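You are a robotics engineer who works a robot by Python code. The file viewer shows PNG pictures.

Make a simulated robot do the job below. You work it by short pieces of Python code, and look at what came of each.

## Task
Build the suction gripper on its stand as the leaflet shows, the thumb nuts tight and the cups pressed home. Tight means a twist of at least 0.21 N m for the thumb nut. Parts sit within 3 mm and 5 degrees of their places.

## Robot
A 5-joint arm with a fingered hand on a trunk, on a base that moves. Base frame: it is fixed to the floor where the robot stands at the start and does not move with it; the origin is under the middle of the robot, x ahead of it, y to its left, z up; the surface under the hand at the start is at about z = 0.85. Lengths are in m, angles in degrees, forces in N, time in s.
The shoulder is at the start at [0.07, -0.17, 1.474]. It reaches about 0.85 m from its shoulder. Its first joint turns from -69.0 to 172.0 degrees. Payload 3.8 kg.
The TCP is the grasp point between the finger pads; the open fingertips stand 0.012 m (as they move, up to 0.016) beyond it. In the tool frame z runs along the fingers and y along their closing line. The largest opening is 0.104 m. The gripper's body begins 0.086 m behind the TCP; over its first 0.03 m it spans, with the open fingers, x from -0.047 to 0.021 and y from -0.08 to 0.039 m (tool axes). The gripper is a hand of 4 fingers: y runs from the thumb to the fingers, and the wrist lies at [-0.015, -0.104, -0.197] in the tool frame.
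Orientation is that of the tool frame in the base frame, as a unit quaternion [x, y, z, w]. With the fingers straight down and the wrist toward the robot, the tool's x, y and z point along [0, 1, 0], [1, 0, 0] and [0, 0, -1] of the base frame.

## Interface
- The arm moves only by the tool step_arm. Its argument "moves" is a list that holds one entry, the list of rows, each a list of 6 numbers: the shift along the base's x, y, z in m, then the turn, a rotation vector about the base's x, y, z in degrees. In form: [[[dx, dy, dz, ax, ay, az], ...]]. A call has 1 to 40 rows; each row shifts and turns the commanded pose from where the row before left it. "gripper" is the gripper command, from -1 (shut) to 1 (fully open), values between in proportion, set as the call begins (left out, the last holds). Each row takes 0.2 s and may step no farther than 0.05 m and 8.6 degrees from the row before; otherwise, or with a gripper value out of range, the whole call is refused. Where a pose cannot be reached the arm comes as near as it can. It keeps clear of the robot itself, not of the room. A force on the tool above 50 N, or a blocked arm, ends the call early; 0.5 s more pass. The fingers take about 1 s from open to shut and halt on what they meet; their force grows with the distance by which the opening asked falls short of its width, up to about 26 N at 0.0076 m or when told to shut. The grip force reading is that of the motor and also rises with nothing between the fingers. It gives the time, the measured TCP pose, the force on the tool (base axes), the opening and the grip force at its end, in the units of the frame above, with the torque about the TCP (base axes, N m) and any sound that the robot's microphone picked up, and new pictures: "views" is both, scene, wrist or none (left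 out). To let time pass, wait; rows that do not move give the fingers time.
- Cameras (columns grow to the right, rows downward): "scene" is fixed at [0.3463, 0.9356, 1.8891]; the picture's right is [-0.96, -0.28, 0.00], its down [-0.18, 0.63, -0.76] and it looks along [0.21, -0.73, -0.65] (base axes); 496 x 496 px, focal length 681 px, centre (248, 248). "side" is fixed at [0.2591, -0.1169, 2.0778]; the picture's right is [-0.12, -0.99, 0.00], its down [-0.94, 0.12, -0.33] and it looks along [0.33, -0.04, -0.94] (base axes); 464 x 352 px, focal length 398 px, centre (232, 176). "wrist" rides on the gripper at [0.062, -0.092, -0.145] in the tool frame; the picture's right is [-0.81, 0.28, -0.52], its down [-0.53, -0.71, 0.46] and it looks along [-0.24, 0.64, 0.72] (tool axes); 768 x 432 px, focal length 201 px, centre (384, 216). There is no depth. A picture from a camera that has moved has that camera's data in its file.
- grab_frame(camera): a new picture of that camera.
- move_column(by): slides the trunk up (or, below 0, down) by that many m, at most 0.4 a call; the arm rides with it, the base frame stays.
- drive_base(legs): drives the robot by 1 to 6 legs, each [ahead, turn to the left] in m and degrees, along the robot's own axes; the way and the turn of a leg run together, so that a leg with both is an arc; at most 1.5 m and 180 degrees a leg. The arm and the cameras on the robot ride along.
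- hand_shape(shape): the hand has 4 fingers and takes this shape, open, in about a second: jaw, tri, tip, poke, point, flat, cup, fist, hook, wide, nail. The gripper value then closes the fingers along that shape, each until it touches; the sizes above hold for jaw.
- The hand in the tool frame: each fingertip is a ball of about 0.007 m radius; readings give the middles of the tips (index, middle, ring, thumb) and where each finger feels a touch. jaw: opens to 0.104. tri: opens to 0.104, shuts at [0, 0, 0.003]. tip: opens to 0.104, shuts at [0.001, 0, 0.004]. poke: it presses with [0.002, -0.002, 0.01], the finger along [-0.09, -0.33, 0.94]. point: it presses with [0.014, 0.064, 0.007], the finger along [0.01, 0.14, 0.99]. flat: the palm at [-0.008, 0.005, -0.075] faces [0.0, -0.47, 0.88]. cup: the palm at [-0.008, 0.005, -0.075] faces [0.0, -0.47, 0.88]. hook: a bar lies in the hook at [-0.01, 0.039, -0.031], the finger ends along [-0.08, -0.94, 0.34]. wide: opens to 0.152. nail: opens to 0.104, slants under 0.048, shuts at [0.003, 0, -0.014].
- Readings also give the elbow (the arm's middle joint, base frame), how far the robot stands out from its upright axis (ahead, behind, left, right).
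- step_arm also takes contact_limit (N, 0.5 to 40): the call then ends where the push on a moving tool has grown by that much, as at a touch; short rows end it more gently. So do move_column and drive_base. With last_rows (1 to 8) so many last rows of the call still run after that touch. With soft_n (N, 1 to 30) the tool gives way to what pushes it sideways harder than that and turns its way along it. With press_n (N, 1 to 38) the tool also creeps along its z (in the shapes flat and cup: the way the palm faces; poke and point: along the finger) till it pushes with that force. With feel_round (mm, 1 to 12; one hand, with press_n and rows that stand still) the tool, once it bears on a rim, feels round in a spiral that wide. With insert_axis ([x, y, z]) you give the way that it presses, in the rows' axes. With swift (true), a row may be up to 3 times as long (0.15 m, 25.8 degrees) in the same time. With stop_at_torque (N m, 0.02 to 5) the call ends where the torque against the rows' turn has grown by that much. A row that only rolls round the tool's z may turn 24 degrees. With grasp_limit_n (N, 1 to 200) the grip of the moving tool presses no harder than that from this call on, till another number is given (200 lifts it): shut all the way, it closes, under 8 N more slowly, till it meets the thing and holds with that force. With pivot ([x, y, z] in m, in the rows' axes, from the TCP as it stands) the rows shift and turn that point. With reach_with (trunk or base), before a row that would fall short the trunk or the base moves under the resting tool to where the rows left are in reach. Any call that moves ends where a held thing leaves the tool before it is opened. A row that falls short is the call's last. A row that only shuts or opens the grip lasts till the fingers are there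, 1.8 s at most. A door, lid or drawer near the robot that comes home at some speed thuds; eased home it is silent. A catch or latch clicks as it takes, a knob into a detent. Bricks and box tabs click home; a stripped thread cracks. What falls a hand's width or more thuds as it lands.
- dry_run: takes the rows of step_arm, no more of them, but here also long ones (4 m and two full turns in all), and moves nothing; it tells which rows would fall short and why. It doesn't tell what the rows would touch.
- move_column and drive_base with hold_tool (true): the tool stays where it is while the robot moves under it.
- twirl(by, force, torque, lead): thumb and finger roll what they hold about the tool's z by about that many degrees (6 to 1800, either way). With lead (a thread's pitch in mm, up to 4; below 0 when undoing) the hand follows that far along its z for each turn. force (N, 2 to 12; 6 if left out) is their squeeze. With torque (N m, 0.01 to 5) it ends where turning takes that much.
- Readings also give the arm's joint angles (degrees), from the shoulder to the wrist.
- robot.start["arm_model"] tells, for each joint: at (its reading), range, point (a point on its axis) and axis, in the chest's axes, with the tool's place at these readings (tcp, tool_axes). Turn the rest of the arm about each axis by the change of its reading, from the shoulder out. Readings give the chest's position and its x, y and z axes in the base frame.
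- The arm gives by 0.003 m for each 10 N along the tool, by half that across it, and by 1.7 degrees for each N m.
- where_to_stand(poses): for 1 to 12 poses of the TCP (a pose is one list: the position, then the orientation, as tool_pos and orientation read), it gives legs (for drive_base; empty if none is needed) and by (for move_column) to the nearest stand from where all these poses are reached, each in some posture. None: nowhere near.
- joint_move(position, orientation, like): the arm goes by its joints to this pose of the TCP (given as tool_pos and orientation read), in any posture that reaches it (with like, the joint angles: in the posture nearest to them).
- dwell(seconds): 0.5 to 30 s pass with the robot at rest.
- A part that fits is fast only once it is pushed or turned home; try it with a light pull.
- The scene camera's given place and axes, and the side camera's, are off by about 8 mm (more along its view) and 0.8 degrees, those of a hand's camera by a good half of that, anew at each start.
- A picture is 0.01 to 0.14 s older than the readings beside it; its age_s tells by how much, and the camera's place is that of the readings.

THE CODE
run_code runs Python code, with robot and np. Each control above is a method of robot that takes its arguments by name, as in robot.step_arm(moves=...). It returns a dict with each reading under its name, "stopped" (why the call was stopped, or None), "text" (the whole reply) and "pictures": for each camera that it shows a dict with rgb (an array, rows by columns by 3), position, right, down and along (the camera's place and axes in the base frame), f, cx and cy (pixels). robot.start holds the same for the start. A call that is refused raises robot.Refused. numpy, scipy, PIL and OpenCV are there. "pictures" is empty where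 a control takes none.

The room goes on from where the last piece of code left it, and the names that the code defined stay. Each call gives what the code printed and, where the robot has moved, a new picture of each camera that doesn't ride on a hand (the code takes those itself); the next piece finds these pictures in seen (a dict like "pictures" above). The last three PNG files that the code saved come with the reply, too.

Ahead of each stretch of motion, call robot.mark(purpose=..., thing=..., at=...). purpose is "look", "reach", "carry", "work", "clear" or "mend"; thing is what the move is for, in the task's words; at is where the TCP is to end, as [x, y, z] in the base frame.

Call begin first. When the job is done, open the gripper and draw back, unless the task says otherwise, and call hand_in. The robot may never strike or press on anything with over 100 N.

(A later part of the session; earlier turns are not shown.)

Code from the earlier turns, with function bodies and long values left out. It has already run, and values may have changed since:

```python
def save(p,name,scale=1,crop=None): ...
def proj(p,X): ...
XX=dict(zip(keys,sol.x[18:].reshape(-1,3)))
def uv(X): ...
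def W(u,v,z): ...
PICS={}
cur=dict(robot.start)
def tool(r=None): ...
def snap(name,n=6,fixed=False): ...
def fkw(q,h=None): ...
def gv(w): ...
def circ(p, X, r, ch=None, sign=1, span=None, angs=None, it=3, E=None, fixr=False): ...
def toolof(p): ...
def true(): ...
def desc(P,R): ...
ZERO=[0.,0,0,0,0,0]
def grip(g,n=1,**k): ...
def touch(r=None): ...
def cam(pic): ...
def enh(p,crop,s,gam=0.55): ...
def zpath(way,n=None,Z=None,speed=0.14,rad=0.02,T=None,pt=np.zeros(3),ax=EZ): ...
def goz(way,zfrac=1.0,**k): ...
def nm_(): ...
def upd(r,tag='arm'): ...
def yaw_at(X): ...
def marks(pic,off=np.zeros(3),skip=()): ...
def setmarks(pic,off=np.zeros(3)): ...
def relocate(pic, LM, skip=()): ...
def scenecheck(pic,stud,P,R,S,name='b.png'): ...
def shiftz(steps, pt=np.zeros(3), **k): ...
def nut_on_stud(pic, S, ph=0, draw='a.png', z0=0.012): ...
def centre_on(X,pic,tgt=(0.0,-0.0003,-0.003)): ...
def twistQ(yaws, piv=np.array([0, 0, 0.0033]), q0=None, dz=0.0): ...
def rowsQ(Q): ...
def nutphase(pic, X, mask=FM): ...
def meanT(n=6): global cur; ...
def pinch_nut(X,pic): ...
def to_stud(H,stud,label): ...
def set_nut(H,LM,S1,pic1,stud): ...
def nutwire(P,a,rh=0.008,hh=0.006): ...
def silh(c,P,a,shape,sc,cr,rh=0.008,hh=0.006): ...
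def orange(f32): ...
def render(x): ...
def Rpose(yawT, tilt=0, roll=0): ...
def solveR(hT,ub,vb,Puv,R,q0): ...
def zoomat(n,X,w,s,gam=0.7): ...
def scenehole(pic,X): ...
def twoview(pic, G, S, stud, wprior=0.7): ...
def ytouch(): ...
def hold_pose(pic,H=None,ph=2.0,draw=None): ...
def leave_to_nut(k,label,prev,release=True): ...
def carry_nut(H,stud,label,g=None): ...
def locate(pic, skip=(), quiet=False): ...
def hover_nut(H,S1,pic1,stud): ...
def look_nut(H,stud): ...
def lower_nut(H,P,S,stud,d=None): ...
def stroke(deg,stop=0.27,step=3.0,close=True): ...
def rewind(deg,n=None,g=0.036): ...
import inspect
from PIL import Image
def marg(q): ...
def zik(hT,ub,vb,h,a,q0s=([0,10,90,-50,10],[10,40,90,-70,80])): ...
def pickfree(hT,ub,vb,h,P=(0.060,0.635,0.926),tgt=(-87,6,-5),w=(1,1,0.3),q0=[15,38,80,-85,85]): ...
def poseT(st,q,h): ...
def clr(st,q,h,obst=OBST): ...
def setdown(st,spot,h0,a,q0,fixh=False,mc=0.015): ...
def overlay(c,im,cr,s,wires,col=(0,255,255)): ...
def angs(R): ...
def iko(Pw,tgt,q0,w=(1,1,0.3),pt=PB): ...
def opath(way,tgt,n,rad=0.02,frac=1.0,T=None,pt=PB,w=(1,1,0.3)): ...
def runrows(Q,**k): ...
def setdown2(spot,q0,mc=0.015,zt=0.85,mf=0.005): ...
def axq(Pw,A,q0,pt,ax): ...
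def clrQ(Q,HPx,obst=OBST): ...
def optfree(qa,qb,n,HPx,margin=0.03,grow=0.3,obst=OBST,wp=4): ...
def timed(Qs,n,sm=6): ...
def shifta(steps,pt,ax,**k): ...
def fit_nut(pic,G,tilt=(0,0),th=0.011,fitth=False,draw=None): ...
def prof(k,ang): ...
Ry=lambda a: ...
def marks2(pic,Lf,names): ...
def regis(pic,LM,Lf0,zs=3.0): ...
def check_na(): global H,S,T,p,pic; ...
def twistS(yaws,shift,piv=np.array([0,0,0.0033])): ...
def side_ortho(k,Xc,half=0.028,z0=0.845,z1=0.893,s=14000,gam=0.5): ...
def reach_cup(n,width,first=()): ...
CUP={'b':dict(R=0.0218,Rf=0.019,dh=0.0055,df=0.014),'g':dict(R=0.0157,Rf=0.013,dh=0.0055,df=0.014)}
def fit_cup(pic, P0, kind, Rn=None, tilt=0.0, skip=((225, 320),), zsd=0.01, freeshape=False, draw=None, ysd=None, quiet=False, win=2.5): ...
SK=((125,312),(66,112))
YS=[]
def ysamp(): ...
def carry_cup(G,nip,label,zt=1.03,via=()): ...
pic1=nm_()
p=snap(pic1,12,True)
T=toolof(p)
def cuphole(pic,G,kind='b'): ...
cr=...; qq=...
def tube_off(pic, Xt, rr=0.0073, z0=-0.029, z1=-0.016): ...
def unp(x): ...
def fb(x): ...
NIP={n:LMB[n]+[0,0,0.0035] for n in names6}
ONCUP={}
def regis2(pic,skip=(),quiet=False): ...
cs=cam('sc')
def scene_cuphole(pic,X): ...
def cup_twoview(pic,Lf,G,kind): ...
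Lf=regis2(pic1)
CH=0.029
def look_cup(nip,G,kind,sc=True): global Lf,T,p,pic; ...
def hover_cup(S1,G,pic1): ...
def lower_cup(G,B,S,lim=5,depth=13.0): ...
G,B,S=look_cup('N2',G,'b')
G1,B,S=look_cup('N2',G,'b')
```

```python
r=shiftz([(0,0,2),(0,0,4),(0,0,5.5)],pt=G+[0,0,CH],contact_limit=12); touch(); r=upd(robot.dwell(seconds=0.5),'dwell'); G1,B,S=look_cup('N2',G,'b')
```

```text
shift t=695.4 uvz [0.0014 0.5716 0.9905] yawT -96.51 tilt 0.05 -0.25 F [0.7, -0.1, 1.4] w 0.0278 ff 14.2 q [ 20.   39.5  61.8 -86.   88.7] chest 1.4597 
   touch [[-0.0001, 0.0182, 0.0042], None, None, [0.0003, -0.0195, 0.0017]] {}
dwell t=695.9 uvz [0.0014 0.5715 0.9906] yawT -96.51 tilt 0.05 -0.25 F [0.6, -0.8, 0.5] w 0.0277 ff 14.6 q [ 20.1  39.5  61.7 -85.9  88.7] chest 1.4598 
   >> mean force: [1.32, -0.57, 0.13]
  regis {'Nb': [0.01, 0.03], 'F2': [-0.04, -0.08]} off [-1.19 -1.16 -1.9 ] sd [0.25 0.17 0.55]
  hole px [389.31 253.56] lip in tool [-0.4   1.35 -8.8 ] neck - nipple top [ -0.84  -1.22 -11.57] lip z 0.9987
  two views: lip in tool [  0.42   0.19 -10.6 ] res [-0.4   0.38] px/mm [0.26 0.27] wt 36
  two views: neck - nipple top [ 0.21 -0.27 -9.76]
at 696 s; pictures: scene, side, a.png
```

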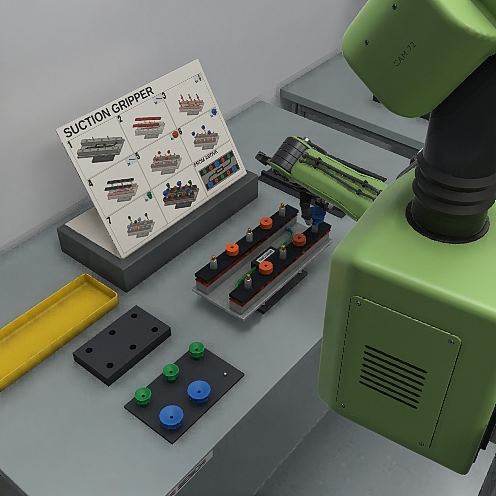

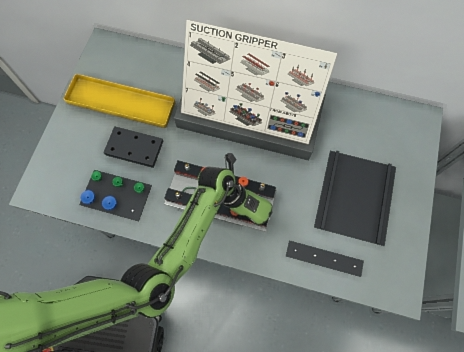

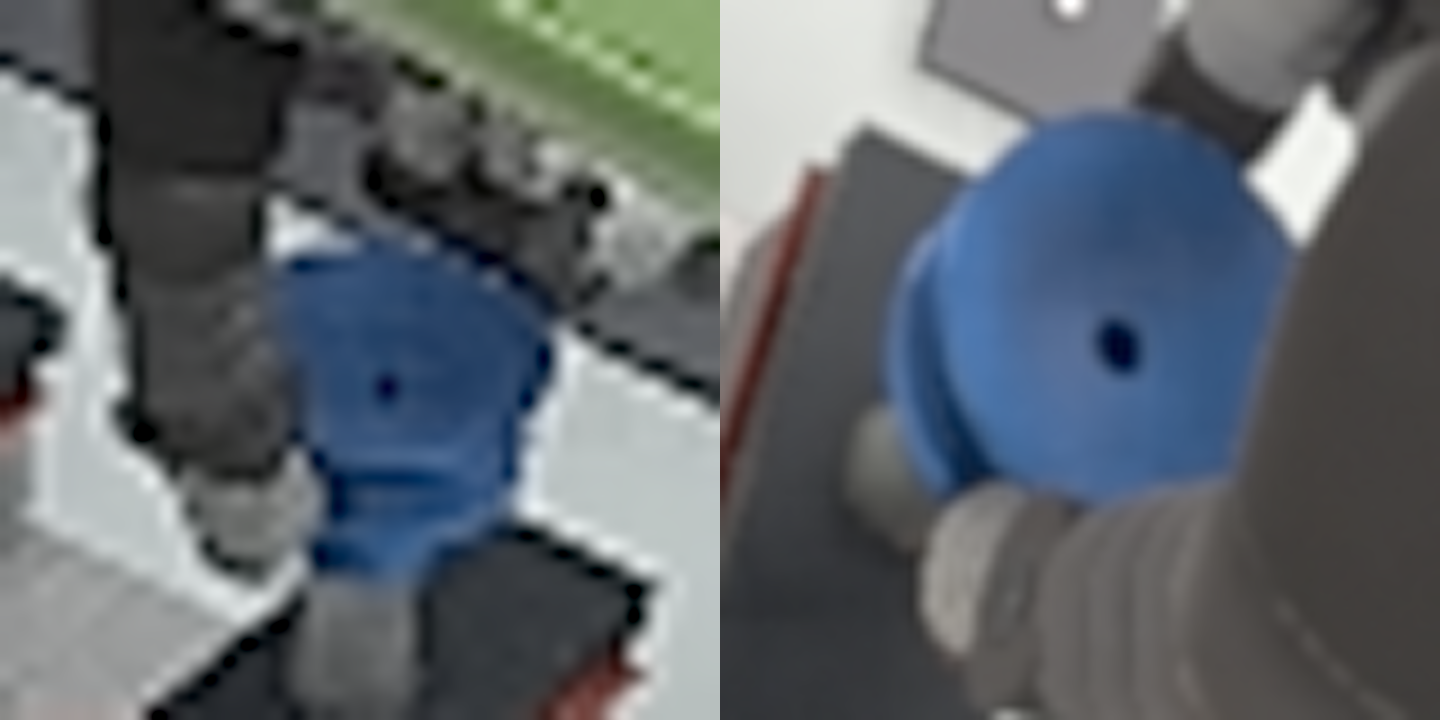

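```python
r=shiftz([(0,0,1),(0,0,2),(0,0,2),(0,0,2)],pt=G+[0,0,CH]); touch(); G1,B,S=look_cup('N2',G,'b')
```

```text
shift t=696.8 uvz [0.0014 0.5712 0.9909] yawT -96.98 tilt 0.02 -0.36 F [1.8, -0.9, -3.1] w 0.0275 ff 13.9 q [ 20.   39.5  62.  -86.5  89.1] chest 1.4594 
   >> mean force: [2.39, -1.55, -2.89]
   touch [[-0.0001, 0.0176, 0.0046], None, None, [-0.0004, -0.0197, 0.0018]] {}
  regis {'Nb': [-0.03, 0.06], 'F2': [0.08, -0.13]} off [-3.23 -0.23 -0.9 ] sd [0.26 0.18 0.57]
  hole px [388.98 253.65] lip in tool [-0.13  1.11 -8.8 ] neck - nipple top [ -0.63  -1.22 -11.16] lip z 0.9991
  two views: lip in tool [  0.62   0.05 -10.45] res [-0.32  0.31] px/mm [0.26 0.27] wt 34
  two views: neck - nipple top [ 0.33 -0.34 -9.5 ]
at 697 s; pictures: scene, side, a.png
```

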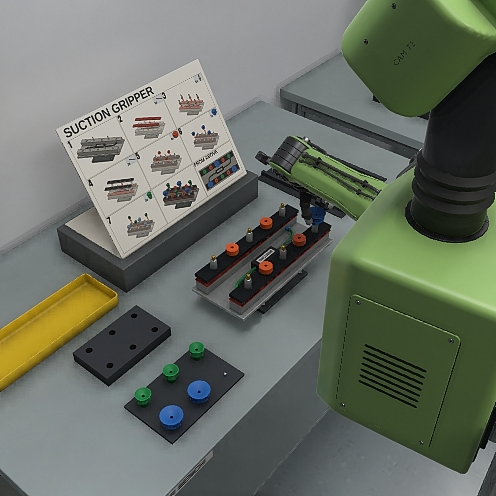

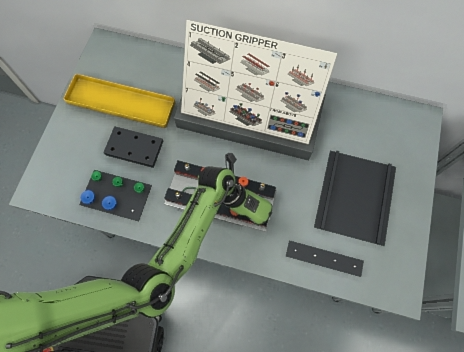

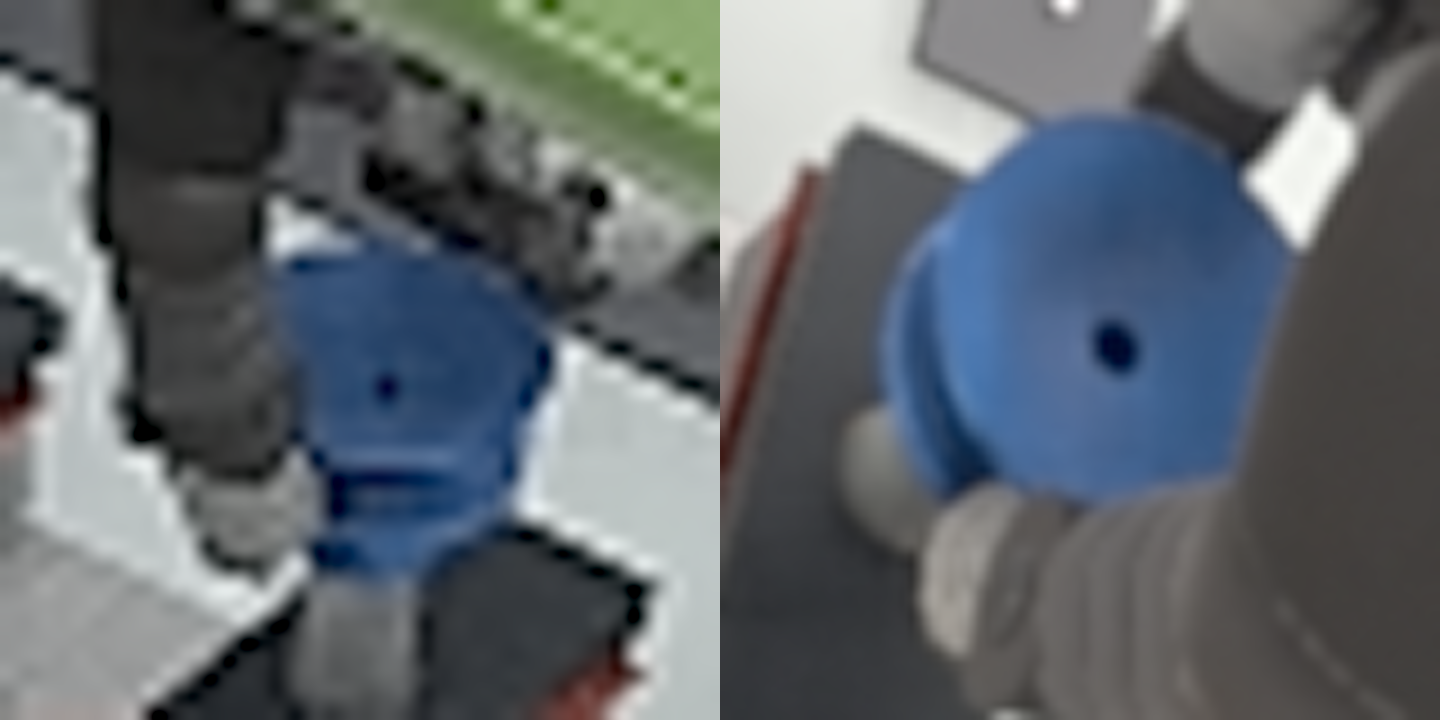

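```python
def release_cup(nip,label,width):
    ONCUP[nip]=NIP[nip]+[0,0,0.013]; a=uv(tool()[0]); robot.mark(purpose='clear',thing=label,at=list(map(float,W(a[0],a[1],1.03))))
    grip(gv(width),2); assert cur['gripper_width']>width-0.006 and not cur.get('touch'); return W(a[0],a[1],1.036)
up=release_cup('N2','blue cup',0.058)
pic=reach_cup('b1',0.058,[up,W(0.16,0.56,1.032),W(0.33,0.53,1.02)])
X=XX['b1'].copy(); X[2]=0.884; P,R=fit_cup(pic,X,'b',zsd=1e-5,draw='a.png'); save(PICS[pic],'c.png',1.5)
```

```text
grip t=698.4 uvz [0.0036 0.5711 0.9909] yawT -97.20 tilt 0.13 -0.39 F [-0.4, -0.1, -0.2] w 0.058 ff 0.0 q [ 20.2  39.5  61.8 -86.5  89. ] chest 1.4590 
   >> mean force: [0.46, -0.25, -0.89]
   tips [[0.0, 0.0362, 0.0044], [-0.0082, -0.0046, -0.0481], [-0.0253, -0.0064, -0.0556], [-0.0009, -0.0371, 0.0032]] {}
arm t=704.0 uvz [0.4493 0.5132 0.9139] yawT 9.33 tilt 0.05 -0.25 F [0.4, -0.3, -0.8] w 0.0581 ff 0.1 q [ -7.8  -1.7 102.1 -57.6  -2.7] chest 1.4590 
p154 uvz [0.4498 0.5118 0.9119] yawT 9.33 tilt 0.15 -0.17 [[0.0, 0.0362, 0.0044], [-0.0082, -0.0046, -0.0481], [-0.0253, -0.0064, -0.0556], [-0.0009, -0.0371, 0.0032]]
  cup p154 uvz [0.4496 0.5109 0.884 ] in tool [-0.06 -0.83 27.87] axis in tool -0.2 0.2 shape [21.25 19.    6.4   2.41] res 0.06
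at 704 s; pictures: scene, side, a.png, c.png
```

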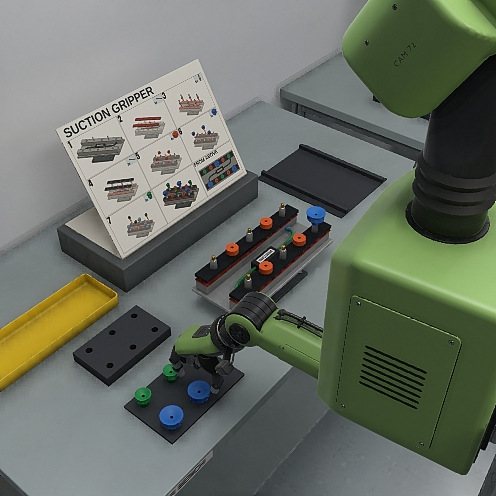

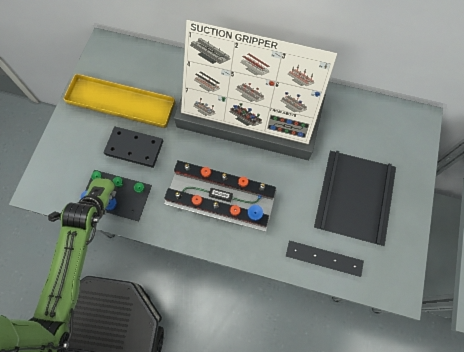

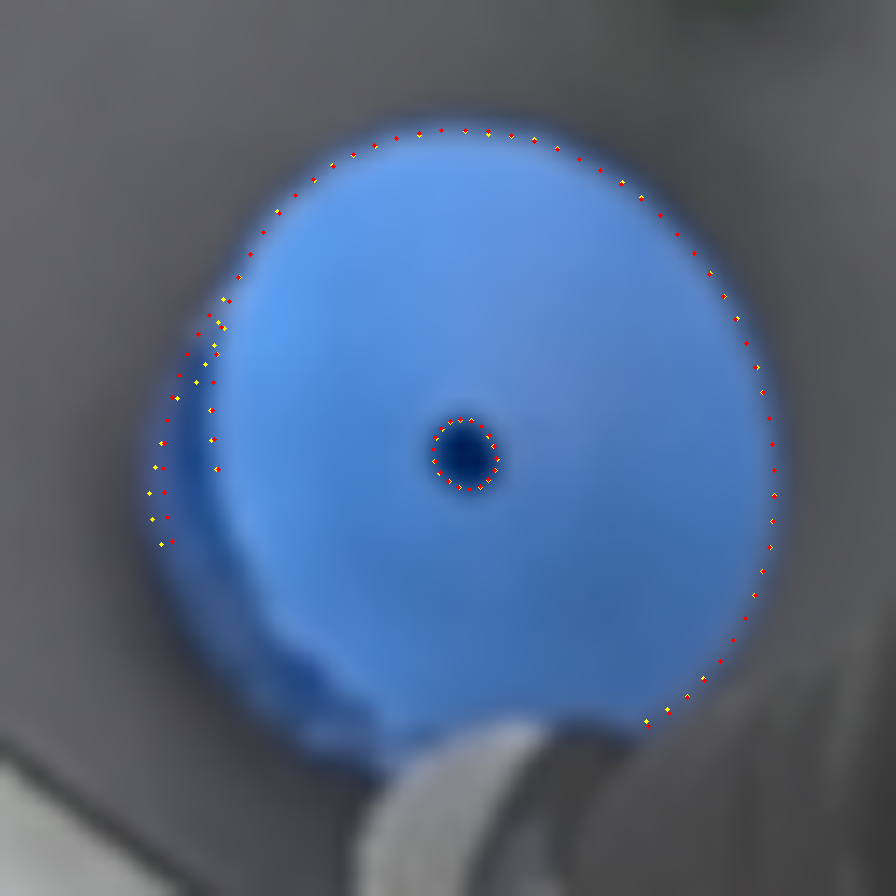

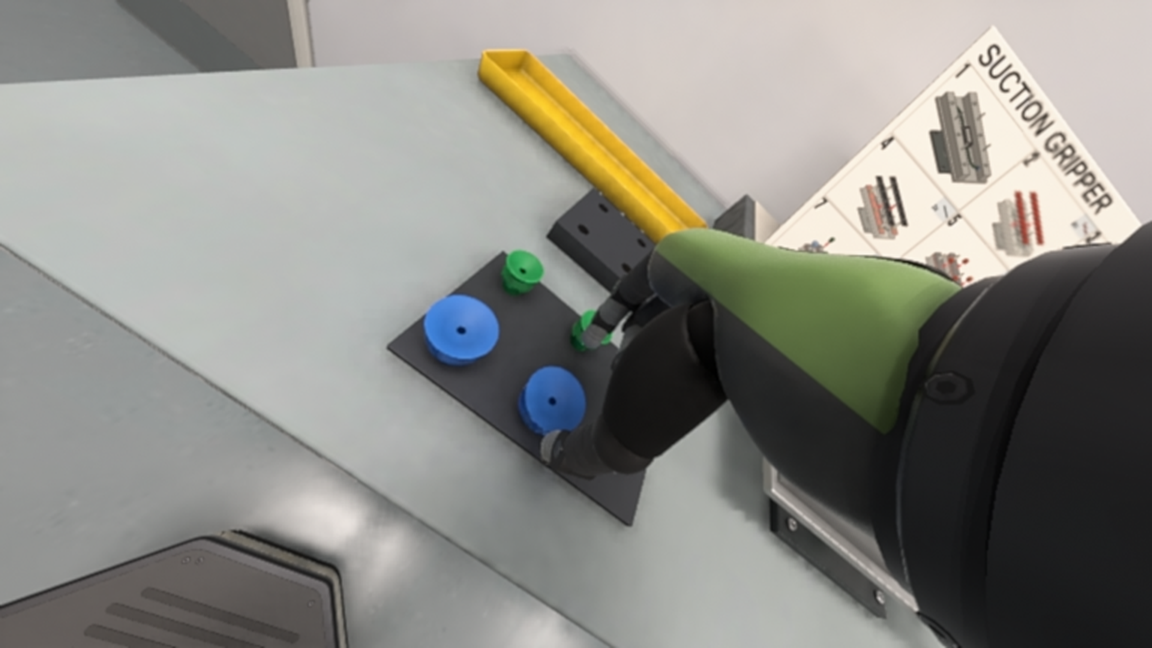

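```python
CUP['b'].update(R=0.0210); CUP['g'].update(R=0.01482); ZC=0.886
def pinch_cup(n,pic,gz=-0.008):
    X=XX[n].copy(); X[2]=ZC; P,R=fit_cup(pic,X,n[0],zsd=1e-5); P2,_=fit_cup(pic,P,n[0],zsd=0.002)
    goz([P+[0,0,0.016],P],zfrac=0.5,n=4,T=toolof(PICS[pic]),pt=np.array([0.0003,-0.0003,gz]),rad=0.008)
    grip(-1,3,grasp_limit_n=10); YS.clear(); y=ysamp()
    k=nm_(); p=snap(k,8); T=toolof(p); G=T[1].T@(P-T[0]); q,Gh,rr,e=cuphole(k,G,n[0]); G=Gh-[0,0,CUP[n[0]]['dh']]
    o=T[1].T@(cam(k)['position']-T[0]); d=Gh-o; Gy=o+d*(y-o[1])/d[1]-[0,0,CUP[n[0]]['dh']]
    P3,R3=fit_cup(k,T[0]+T[1]@G,n[0],zsd=0.003,tilt=0.3,skip=SK,draw='b.png')
    print('  lip in tool: by height',(G*1000).round(2),'by touch',(Gy*1000).round(2),'by size',(T[1].T@(P3-T[0])*1000).round(2),'px',q.round(2))
    return 0.5*G+0.3*Gy+0.2*T[1].T@(P3-T[0])
G=pinch_cup('b1',pic); print(G)
carry_cup(G,'F1','blue cup')
pic1=nm_(); p=snap(pic1,12,True); T=toolof(p); print(pic1,desc(*T),YS); Lf=regis2(pic1); print(cuphole(pic1,G)); G2=cup_twoview(pic1,Lf,G,'b'); save(p,'c.png',1.5)
qq=proj(cs,NIP['F1'])[0]; cr=(int(qq[0])-24,int(qq[1])-30,int(qq[0])+24,int(qq[1])+18); Image.fromarray(enh(p['sc'],cr,16,0.7)).save('a.png')
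```

```text
cup p154 uvz [0.4502 0.5098 0.886 ] in tool [ 0.67 -1.84 25.88] axis in tool -0.2 0.2 shape [20.99 19.    6.4   2.39] res 0.06
  cup p154 uvz [0.4501 0.51   0.8858] in tool [ 0.6  -1.72 26.09] axis in tool -0.2 0.2 shape [21.   19.    6.4   2.39] res 0.05
arm t=705.2 uvz [0.4492 0.5103 0.8804] yawT 9.33 tilt 0.07 -0.09 F [0.3, -1.0, 0.3] w 0.0581 ff 0.1 q [ -7.6  -1.7  95.2 -50.9  -2.6] chest 1.4590 
grip t=707.3 uvz [0.4488 0.51   0.8803] yawT 9.33 tilt 0.07 -0.09 F [0.7, -0.4, -0.6] w 0.0368 ff 10.1 q [ -7.6  -1.7  95.2 -50.9  -2.6] chest 1.4590 
   >> mean force: [0.04, -0.06, 0.13]
   tips [[-0.0006, 0.0228, 0.0028], [-0.0076, -0.004, -0.055], [-0.0247, -0.0054, -0.0628], [0.0008, -0.0255, 0.003]] {'touch': [[0.0001, 0.0179, 0.0024], None, None, [0.0012, -0.0212, 0.003]]}
  cup p155 uvz [0.4516 0.508  0.8878] in tool [ 0.21 -1.3  -8.08] axis in tool -0.2 0.3 shape [21.   19.    6.4   2.47] res 0.06
  lip in tool: by height [-0.61 -0.11 -6.28] by touch [ 0.05 -1.03 -7.75] by size [ 0.21 -1.3  -8.08] px [387.48 256.08]
[-0.0002 -0.0006 -0.0071]
arm t=710.7 uvz [0.1076 0.6495 1.0194] yawT -57.43 tilt -0.01 0.11 F [0.4, 0.2, -1.1] w 0.0368 ff 10.2 q [ 20.1  33.2  75.6 -77.7  58.3] chest 1.4590 
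   touch [[-0.0001, 0.0198, 0.0024], None, None, [0.0011, -0.0208, 0.0017]] {}
  y by touch -0.72
p156 uvz [0.1077 0.6487 1.0192] yawT -57.52 tilt -0.06 0.06 [(-0.0016500000000000004, -0.0013499999999999988), (-0.0004999999999999987, -0.0015499999999999993)]
  regis {'Na': [-0.01, -0.12], 'F0': [-0.32, -0.32], 'F1': [-0.02, 0.12], 'N1': [0.17, 0.29]} off [-1.48  0.38 -0.16] sd [0.23 0.13 0.47]
(array([387.2965, 255.9396]), array([-0.0001, -0.0006, -0.0007]), np.float64(0.0023126536075365974), np.float64(0.05265827515906993))
code240:34: RuntimeWarning: invalid value encountered in divide
  rr=np.hypot(xx-q[0],(yy-q[1])*1.3); bg=np.median(g[(rr>2.2)&(rr<3.4)]); w=np.clip(bg-g-4,0,None)*(rr<2.3); q=np.array([(w*xx).sum(),(w*yy).sum()])/w.sum()
numpy/_core/fromnumeric.py:3860: RuntimeWarning: Mean of empty slice.
  return _methods._mean(a, axis=axis, dtype=dtype,
numpy/_core/_methods.py:144: RuntimeWarning: invalid value encountered in scalar divide
  ret = ret.dtype.type(ret / rcount)
Traceback (most recent call last):
  File "code248", line 13, in <module>
    pic1=nm_(); p=snap(pic1,12,True); T=toolof(p); print(pic1,desc(*T),YS); Lf=regis2(pic1); print(cuphole(pic1,G)); G2=cup_twoview(pic1,Lf,G,'b'); save(p,'c.png',1.5)
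                                                                                                                        ~~~~~~~~~~~^^^^^^^^^^^^^^^
  File "code240", line 38, in cup_twoview
    qs,wt=scene_cuphole(pic,X-o); s=least_squares(lambda t:(proj(cs,X-o+d*t[0]/1000)[0]-qs),[0.]); X2=X+d*s.x[0]/1000; G2=Rt.T@(X2-Pt)-[0,0,CUP[kind]['dh']]
                                    ~~~~~~~~~~~~~^^^^^^^^^^^^^^^^^^^^^^^^^^^^^^^^^^^^^^^^^^^^^^^^
ValueError: Residuals are not finite in the initial point.
at 711 s; pictures: scene, side, b.png
```

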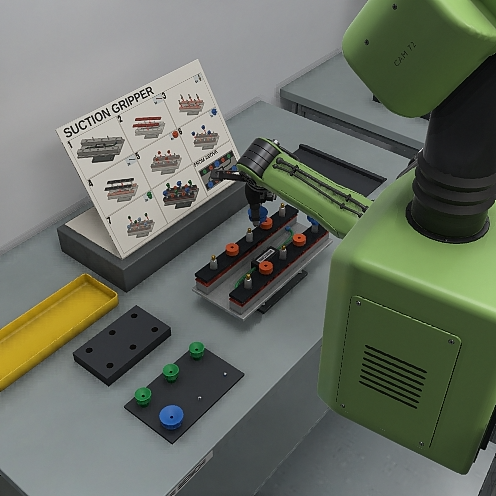

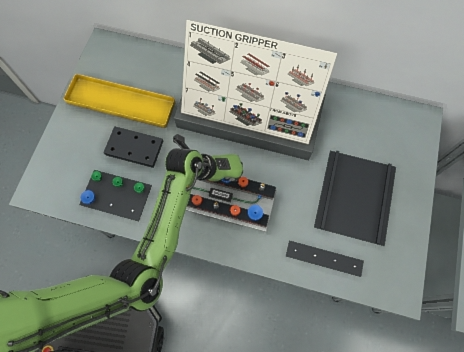

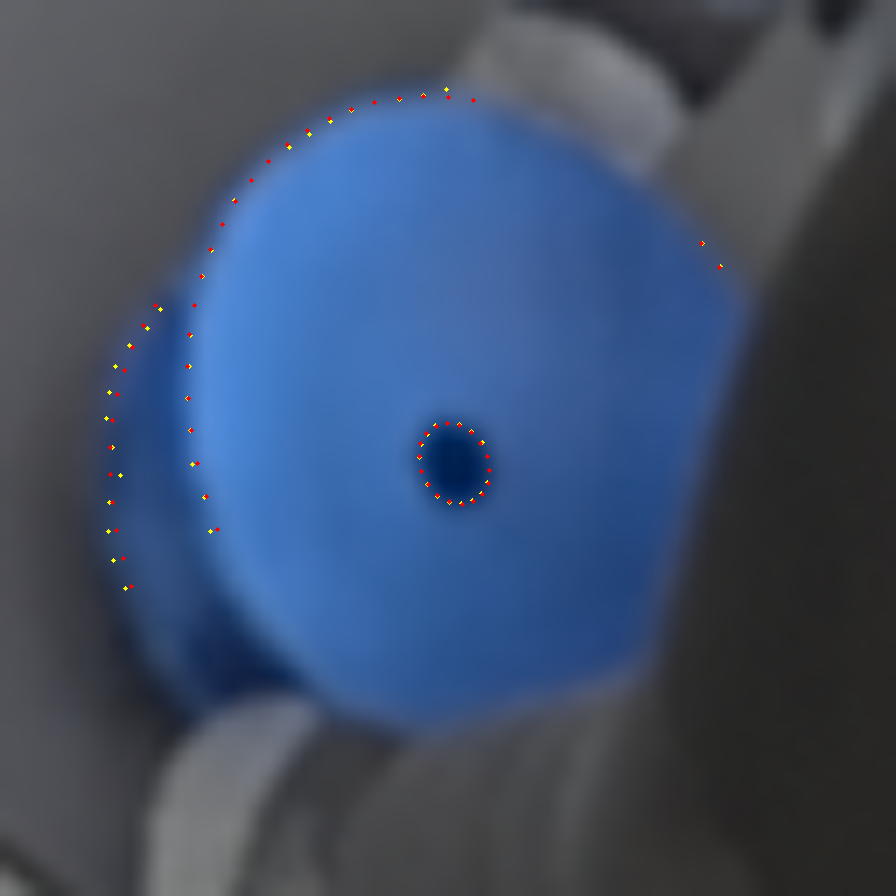

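```python
G=cuphole(pic1,np.array([0,-0.0008,-0.0075]))[1]-[0,0,0.0064]; print(G); save(p,'c.png',1.5)
hover_cup(Lf(NIP['F1']),G,pic1); G,B,S=look_cup('F1',G,'b',sc=False)
```

```text
[ 0.0001 -0.0008 -0.0075]
arm t=712.2 uvz [0.1181 0.6621 1.0074] yawT -52.37 tilt -0.21 -0.14 F [0.5, -1.0, 0.3] w 0.0349 ff 10.1 q [ 21.2  31.4  72.5 -73.2  53.7] chest 1.4590 
   touch [[0.0, 0.0179, 0.0033], None, None, [-0.0002, -0.0209, 0.0021]] {}
  y by touch -0.94
  regis {'Fa': [0.07, -0.09], 'Na': [0.08, -0.1], 'Nb': [-0.01, -0.03], 'F0': [-1.11, 1.17], 'N1': [0.28, 0.27], 'N2': [-0.42, 0.0]} off [-1.57 -0.53 -0.63] sd [0.18 0.13 0.32]
  hole px [387.78 256.94] lip in tool [-0.56 -1.44 -7.5 ] neck - nipple top [ 0.18 -2.07  4.61] lip z 1.0148
at 712 s; pictures: scene, side, c.png, a.png
```

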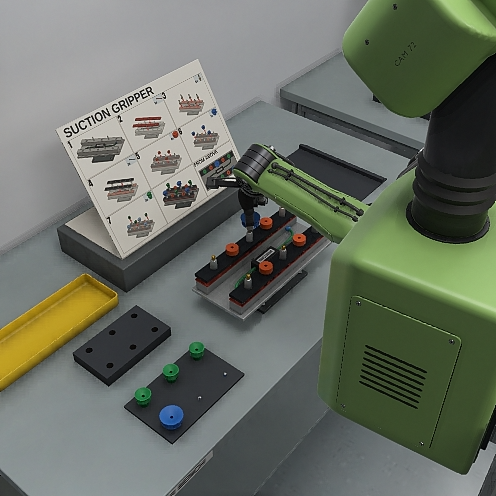

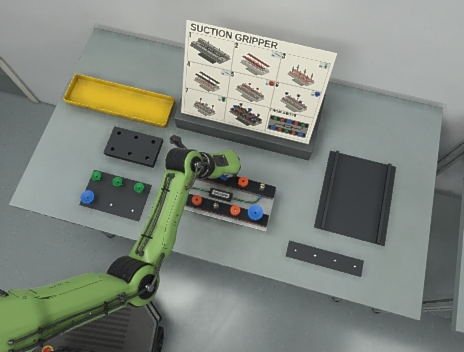

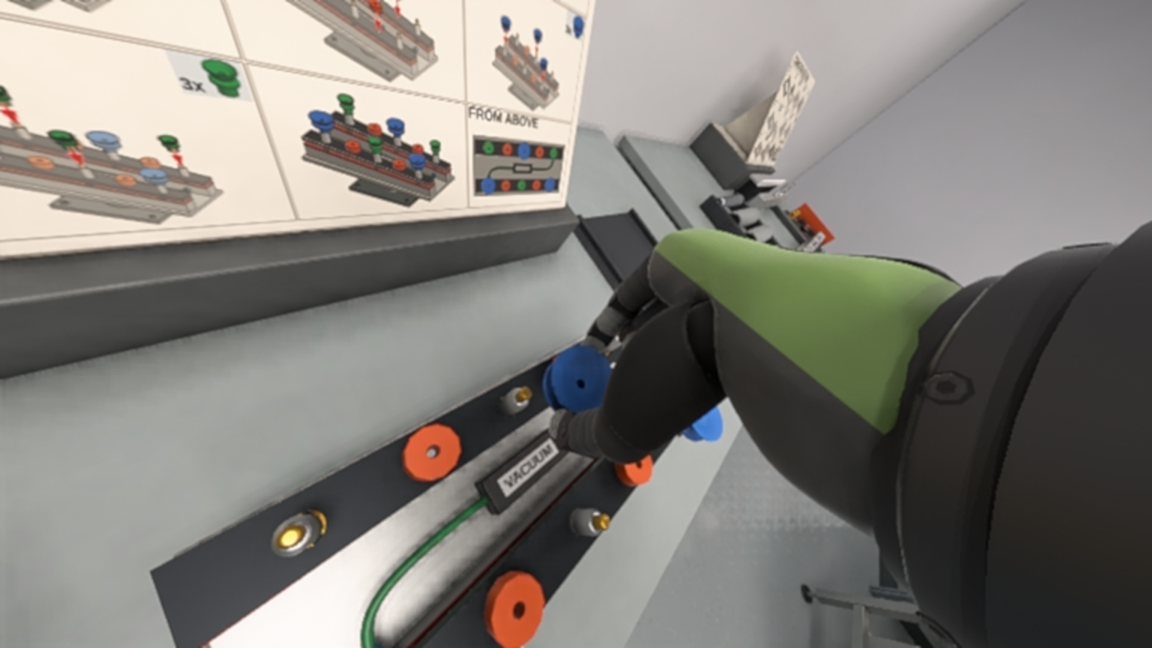

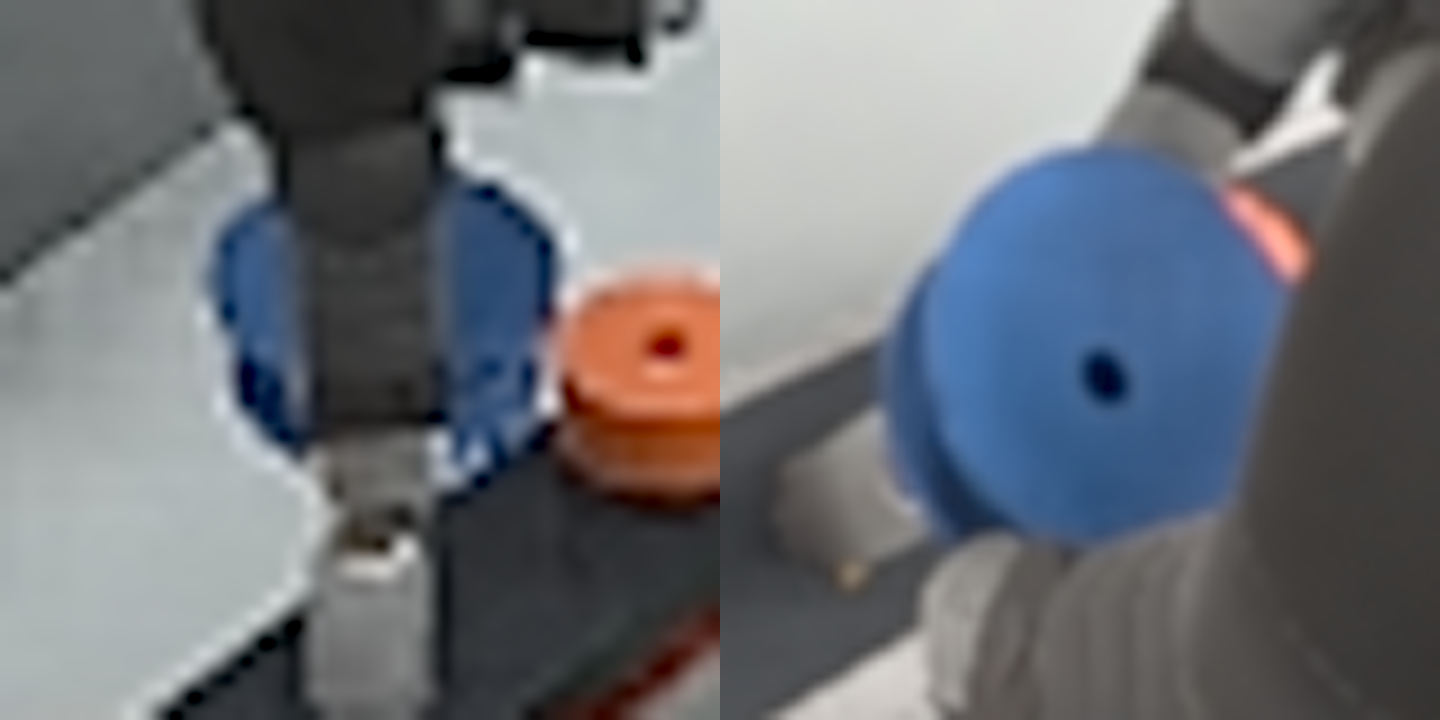

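```python
def push_cup(G,B,S,label,lim=8,depth=15.0):
    d=uv(S-B)*1000; print('  correct',d.round(2))
    r=shiftz([(d[0]*0.7,d[1]*0.7,-0.3),(d[0],d[1],-0.8),(d[0],d[1],-1.6)]+[(d[0],d[1],z) for z in np.linspace(-3,d[2]-depth,8)],pt=G+[0,0,CH],contact_limit=lim); touch(); return r
r=push_cup(G,B,S,'blue cup'); G1,B,S=look_cup('F1',G,'b',sc=False)
def cup_on(pic,nip,kind):
    # height of the cup's hole on the nipple's axis
    c=cam(pic); S=Lf(NIP[nip]); X=S+[0,0,0.013]
    for _ in range(3): X,rr,e=circ(c,X,0.0026,ch=[0,1,1],span=0.0022)
    d=X-c['position']; d/=d[2]; t=-((X-S)[:2]@d[:2])/(d[:2]@d[:2]); X3=X+d*t; print('  hole over nipple top %.2f (home 13), off axis'%((X3-S)[2]*1000),(uv(X3-S)[:2]*1000).round(2),'r %.2f e %.2f'%(rr*1000,e))
cup_on(pic,'F1','b')
```

```text
correct [-0.18  2.07 -4.61]
shift t=714.7 uvz [0.1187 0.6636 0.9907] yawT -50.39 tilt 0.08 0.24 F [-2.0, 2.0, 5.3] w 0.0311 ff 9.8 q [ 21.4  30.7  68.8 -68.4  52.1] chest 1.4588 
   >> heard: snap
   touch [[-0.0007, 0.0164, 0.0031], None, None, [-0.0003, -0.0215, 0.0019]] {'heard': 'snap'}
  regis {'Fa': [-0.0, -0.19], 'Nb': [-0.09, 0.04], 'F0': [0.16, 0.15], 'N1': [0.3, 0.43]} off [ 0.27  1.18 -1.21] sd [0.17 0.15 0.34]
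  hole px [389.58 256.25] lip in tool [-1.96  0.04 -7.5 ] neck - nipple top [ -2.08   0.3  -11.47] lip z 0.9988
  hole over nipple top 13.76 (home 13), off axis [0.   0.07] r 2.42 e 0.02
at 715 s; pictures: scene, side, a.png
```

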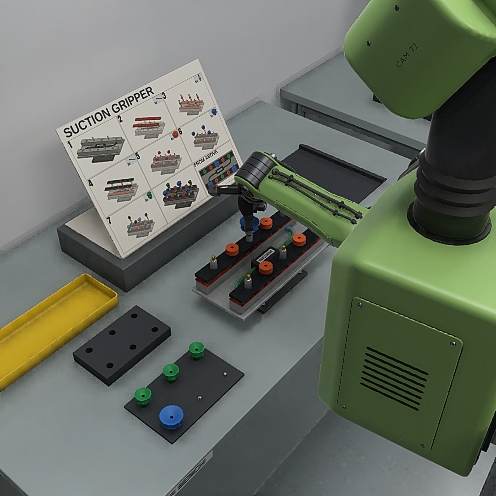

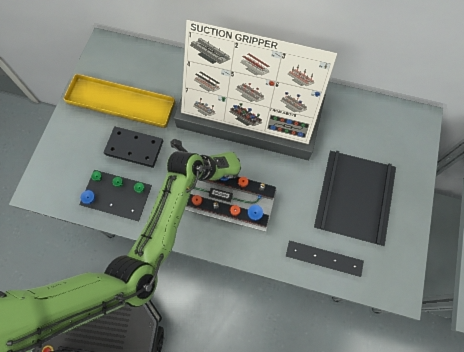

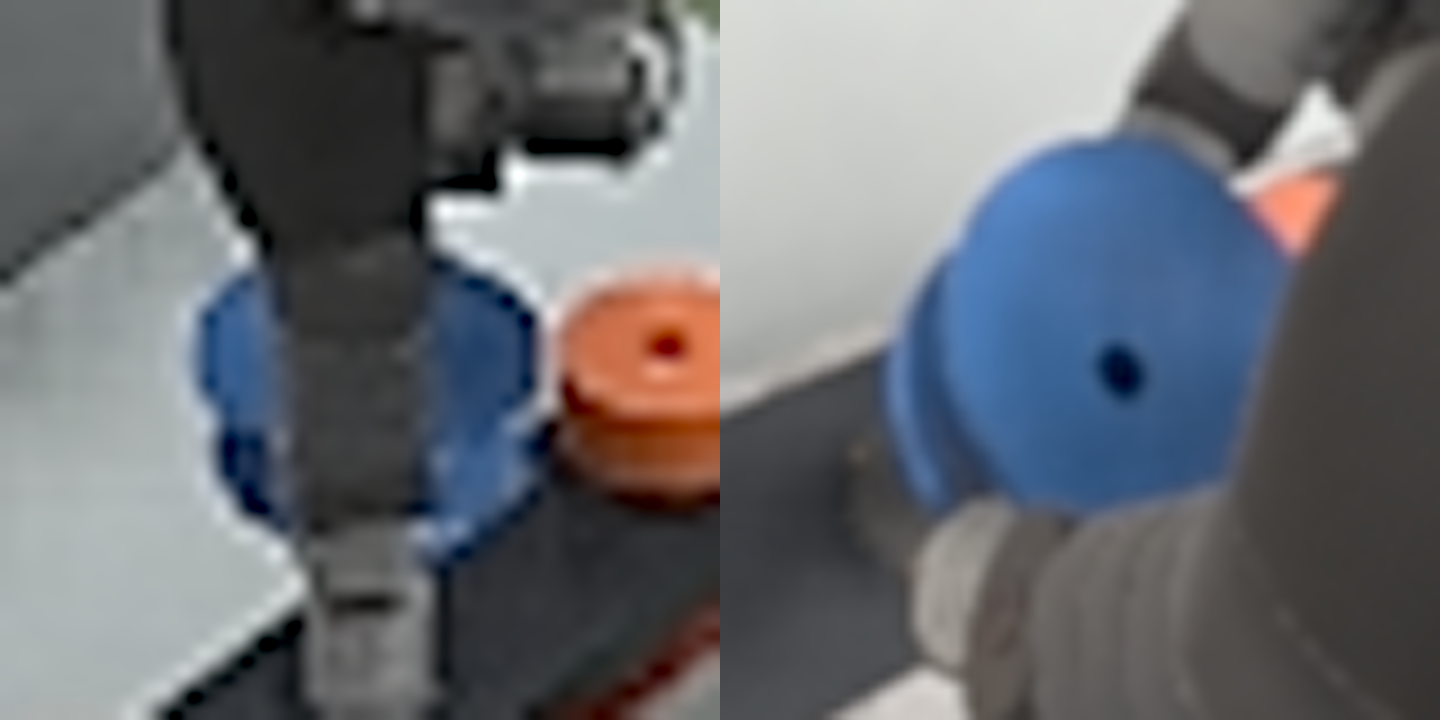

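```python
up=release_cup('F1','blue cup',0.058)
pic=reach_cup('b0',0.058,[up,W(0.33,0.58,1.025)])
G=pinch_cup('b0',pic); print(G)
carry_cup(G,'N0','blue cup')
pic1=nm_(); p=snap(pic1,12,True); T=toolof(p); print(pic1,desc(*T),YS); Lf=regis2(pic1); print(cuphole(pic1,G)); save(p,'c.png',1.5)
qq=proj(cs,NIP['N0'])[0]; cr=(int(qq[0])-24,int(qq[1])-30,int(qq[0])+24,int(qq[1])+18); Image.fromarray(enh(p['sc'],cr,16,0.7)).save('a.png')
```

```text
grip t=716.7 uvz [0.1172 0.6642 0.9889] yawT -50.39 tilt -0.02 0.11 F [-0.6, -1.4, -0.8] w 0.0581 ff 0.0 q [ 21.4  30.7  68.8 -68.4  52.1] chest 1.4598 
   >> mean force: [-0.44, 0.54, 1.07]
   tips [[-0.0004, 0.0345, 0.0049], [-0.0085, -0.0036, -0.0472], [-0.025, -0.0071, -0.0562], [-0.0001, -0.0365, 0.0025]] {}
DRY: would fall short: row 15, 16 (row 15: the arm would meet the robot's body; short by 0.009 m and 0.0 degrees; no clear posture reaches the last pose from here; it does with the base -0.1 m ahead and 0.0 to the left; with reach_with the robot looks for a place from which the rows are in reach)
fingertips at the last pose, as now bent (base frame): [[0.708, 0.282, 0.907], [0.668, 0.275, 0.958], [0.665, 0.258, 0.967], [0.636, 0.284, 0.908]]
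Traceback (most recent call last):
  File "code251", line 2, in <module>
    pic=reach_cup('b0',0.058,[up,W(0.33,0.58,1.025)])
  File "code233", line 7, in reach_cup
    go(list(first)+[W(a[0]-0.02,a[1]+0.005,0.97),hov],speed=0.17,rad=0.03,gripper=gv(width)); arrived(hov,tol=0.008)
    ~~^^^^^^^^^^^^^^^^^^^^^^^^^^^^^^^^^^^^^^^^^^^^^^^^^^^^^^^^^^^^^^^^^^^^^^^^^^^^^^^^^^^^^^
  File "code79", line 33, in go
    if not t.startswith('every row'): print('DRY:',t); raise RuntimeError('not in reach')
                                                       ^^^^^^^^^^^^^^^^^^^^^^^^^^^^^^^^^^
RuntimeError: not in reach
at 717 s; pictures: scene, side
```

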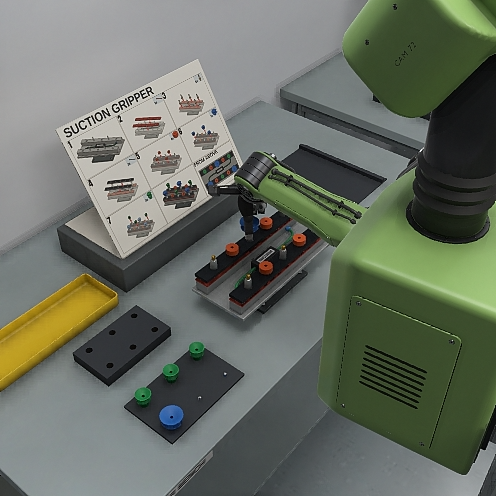

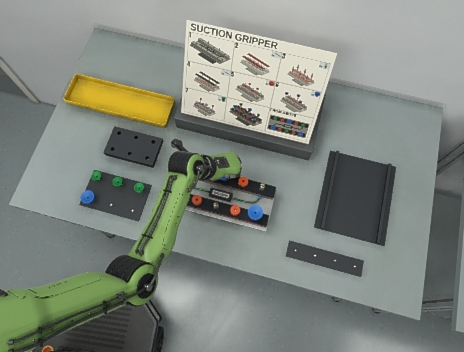

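```python
T=true()
for n in ('b0','g0'):
  for t in (0,3,5,7):
    X=XX[n].copy(); X[2]=0.884; a=uv(X); ax=Ry(-t)[:,2]
    rows,Q=zpath([up,W(0.33,0.58,1.025),W(a[0]-0.02,a[1]+0.005,0.97),X+[0,0,0.03],X-[0,0,0.008]],24,None,0.17,0.03,T,np.zeros(3),ax)
    print(n,t,Q[-1].round(1),desc(*fkw(Q[-1])),robot.dry_run(moves=[rows])['text'][:110])
```

```text
b0 0 [ -4.9  -9.8  90.7 -49.9 -16.3] uvz [0.5207 0.5119 0.8766] yawT 19.85 tilt 0.04 -0.05 would fall short: row 21 (row 21: the arm would meet the robot's body; short by 0.017 m and 0.0 degrees; anoth
b0 3 [ -5.1  -9.5  90.7 -49.6 -10.7] uvz [0.5207 0.5119 0.8766] yawT 15.34 tilt 3.03 -0.05 every row is in reach
fingertips at the last pose, as now bent (base frame): [[0.708, 0.278, 0.869], [0.668, 0
b0 5 [ -5.3  -9.2  90.8 -49.2  -7. ] uvz [0.5207 0.5119 0.8766] yawT 12.30 tilt 5.03 -0.05 every row is in reach
fingertips at the last pose, as now bent (base frame): [[0.708, 0.277, 0.869], [0.667, 0
b0 7 [ -5.6  -9.   90.9 -48.6  -3.3] uvz [0.5207 0.5119 0.8766] yawT 9.28 tilt 7.02 -0.05 every row is in reach
fingertips at the last pose, as now bent (base frame): [[0.707, 0.275, 0.869], [0.666, 0
g0 0 [  7.4  -7.4  77.2 -48.3 -12.2] uvz [0.5204 0.5841 0.8766] yawT 18.25 tilt 0.04 -0.05 every row is in reach
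fingertips at the last pose, as now bent (base frame): [[0.774, 0.252, 0.869], [0.735, 0
g0 3 [  7.2  -7.1  77.3 -48.   -6.7] uvz [0.5204 0.5841 0.8766] yawT 13.77 tilt 3.03 -0.05 every row is in reach
fingertips at the last pose, as now bent (base frame): [[0.774, 0.249, 0.869], [0.734, 0
g0 5 [  6.9  -6.9  77.4 -47.6  -3. ] uvz [0.5204 0.5841 0.8766] yawT 10.79 tilt 5.03 -0.05 every row is in reach
fingertips at the last pose, as now bent (base frame): [[0.774, 0.248, 0.869], [0.733, 0
g0 7 [  6.6  -6.7  77.5 -47.2   0.6] uvz [0.5204 0.5841 0.8766] yawT 7.82 tilt 7.02 -0.05 every row is in reach
fingertips at the last pose, as now bent (base frame): [[0.773, 0.246, 0.869], [0.732, 0
at 717 s; pictures: scene, side
```

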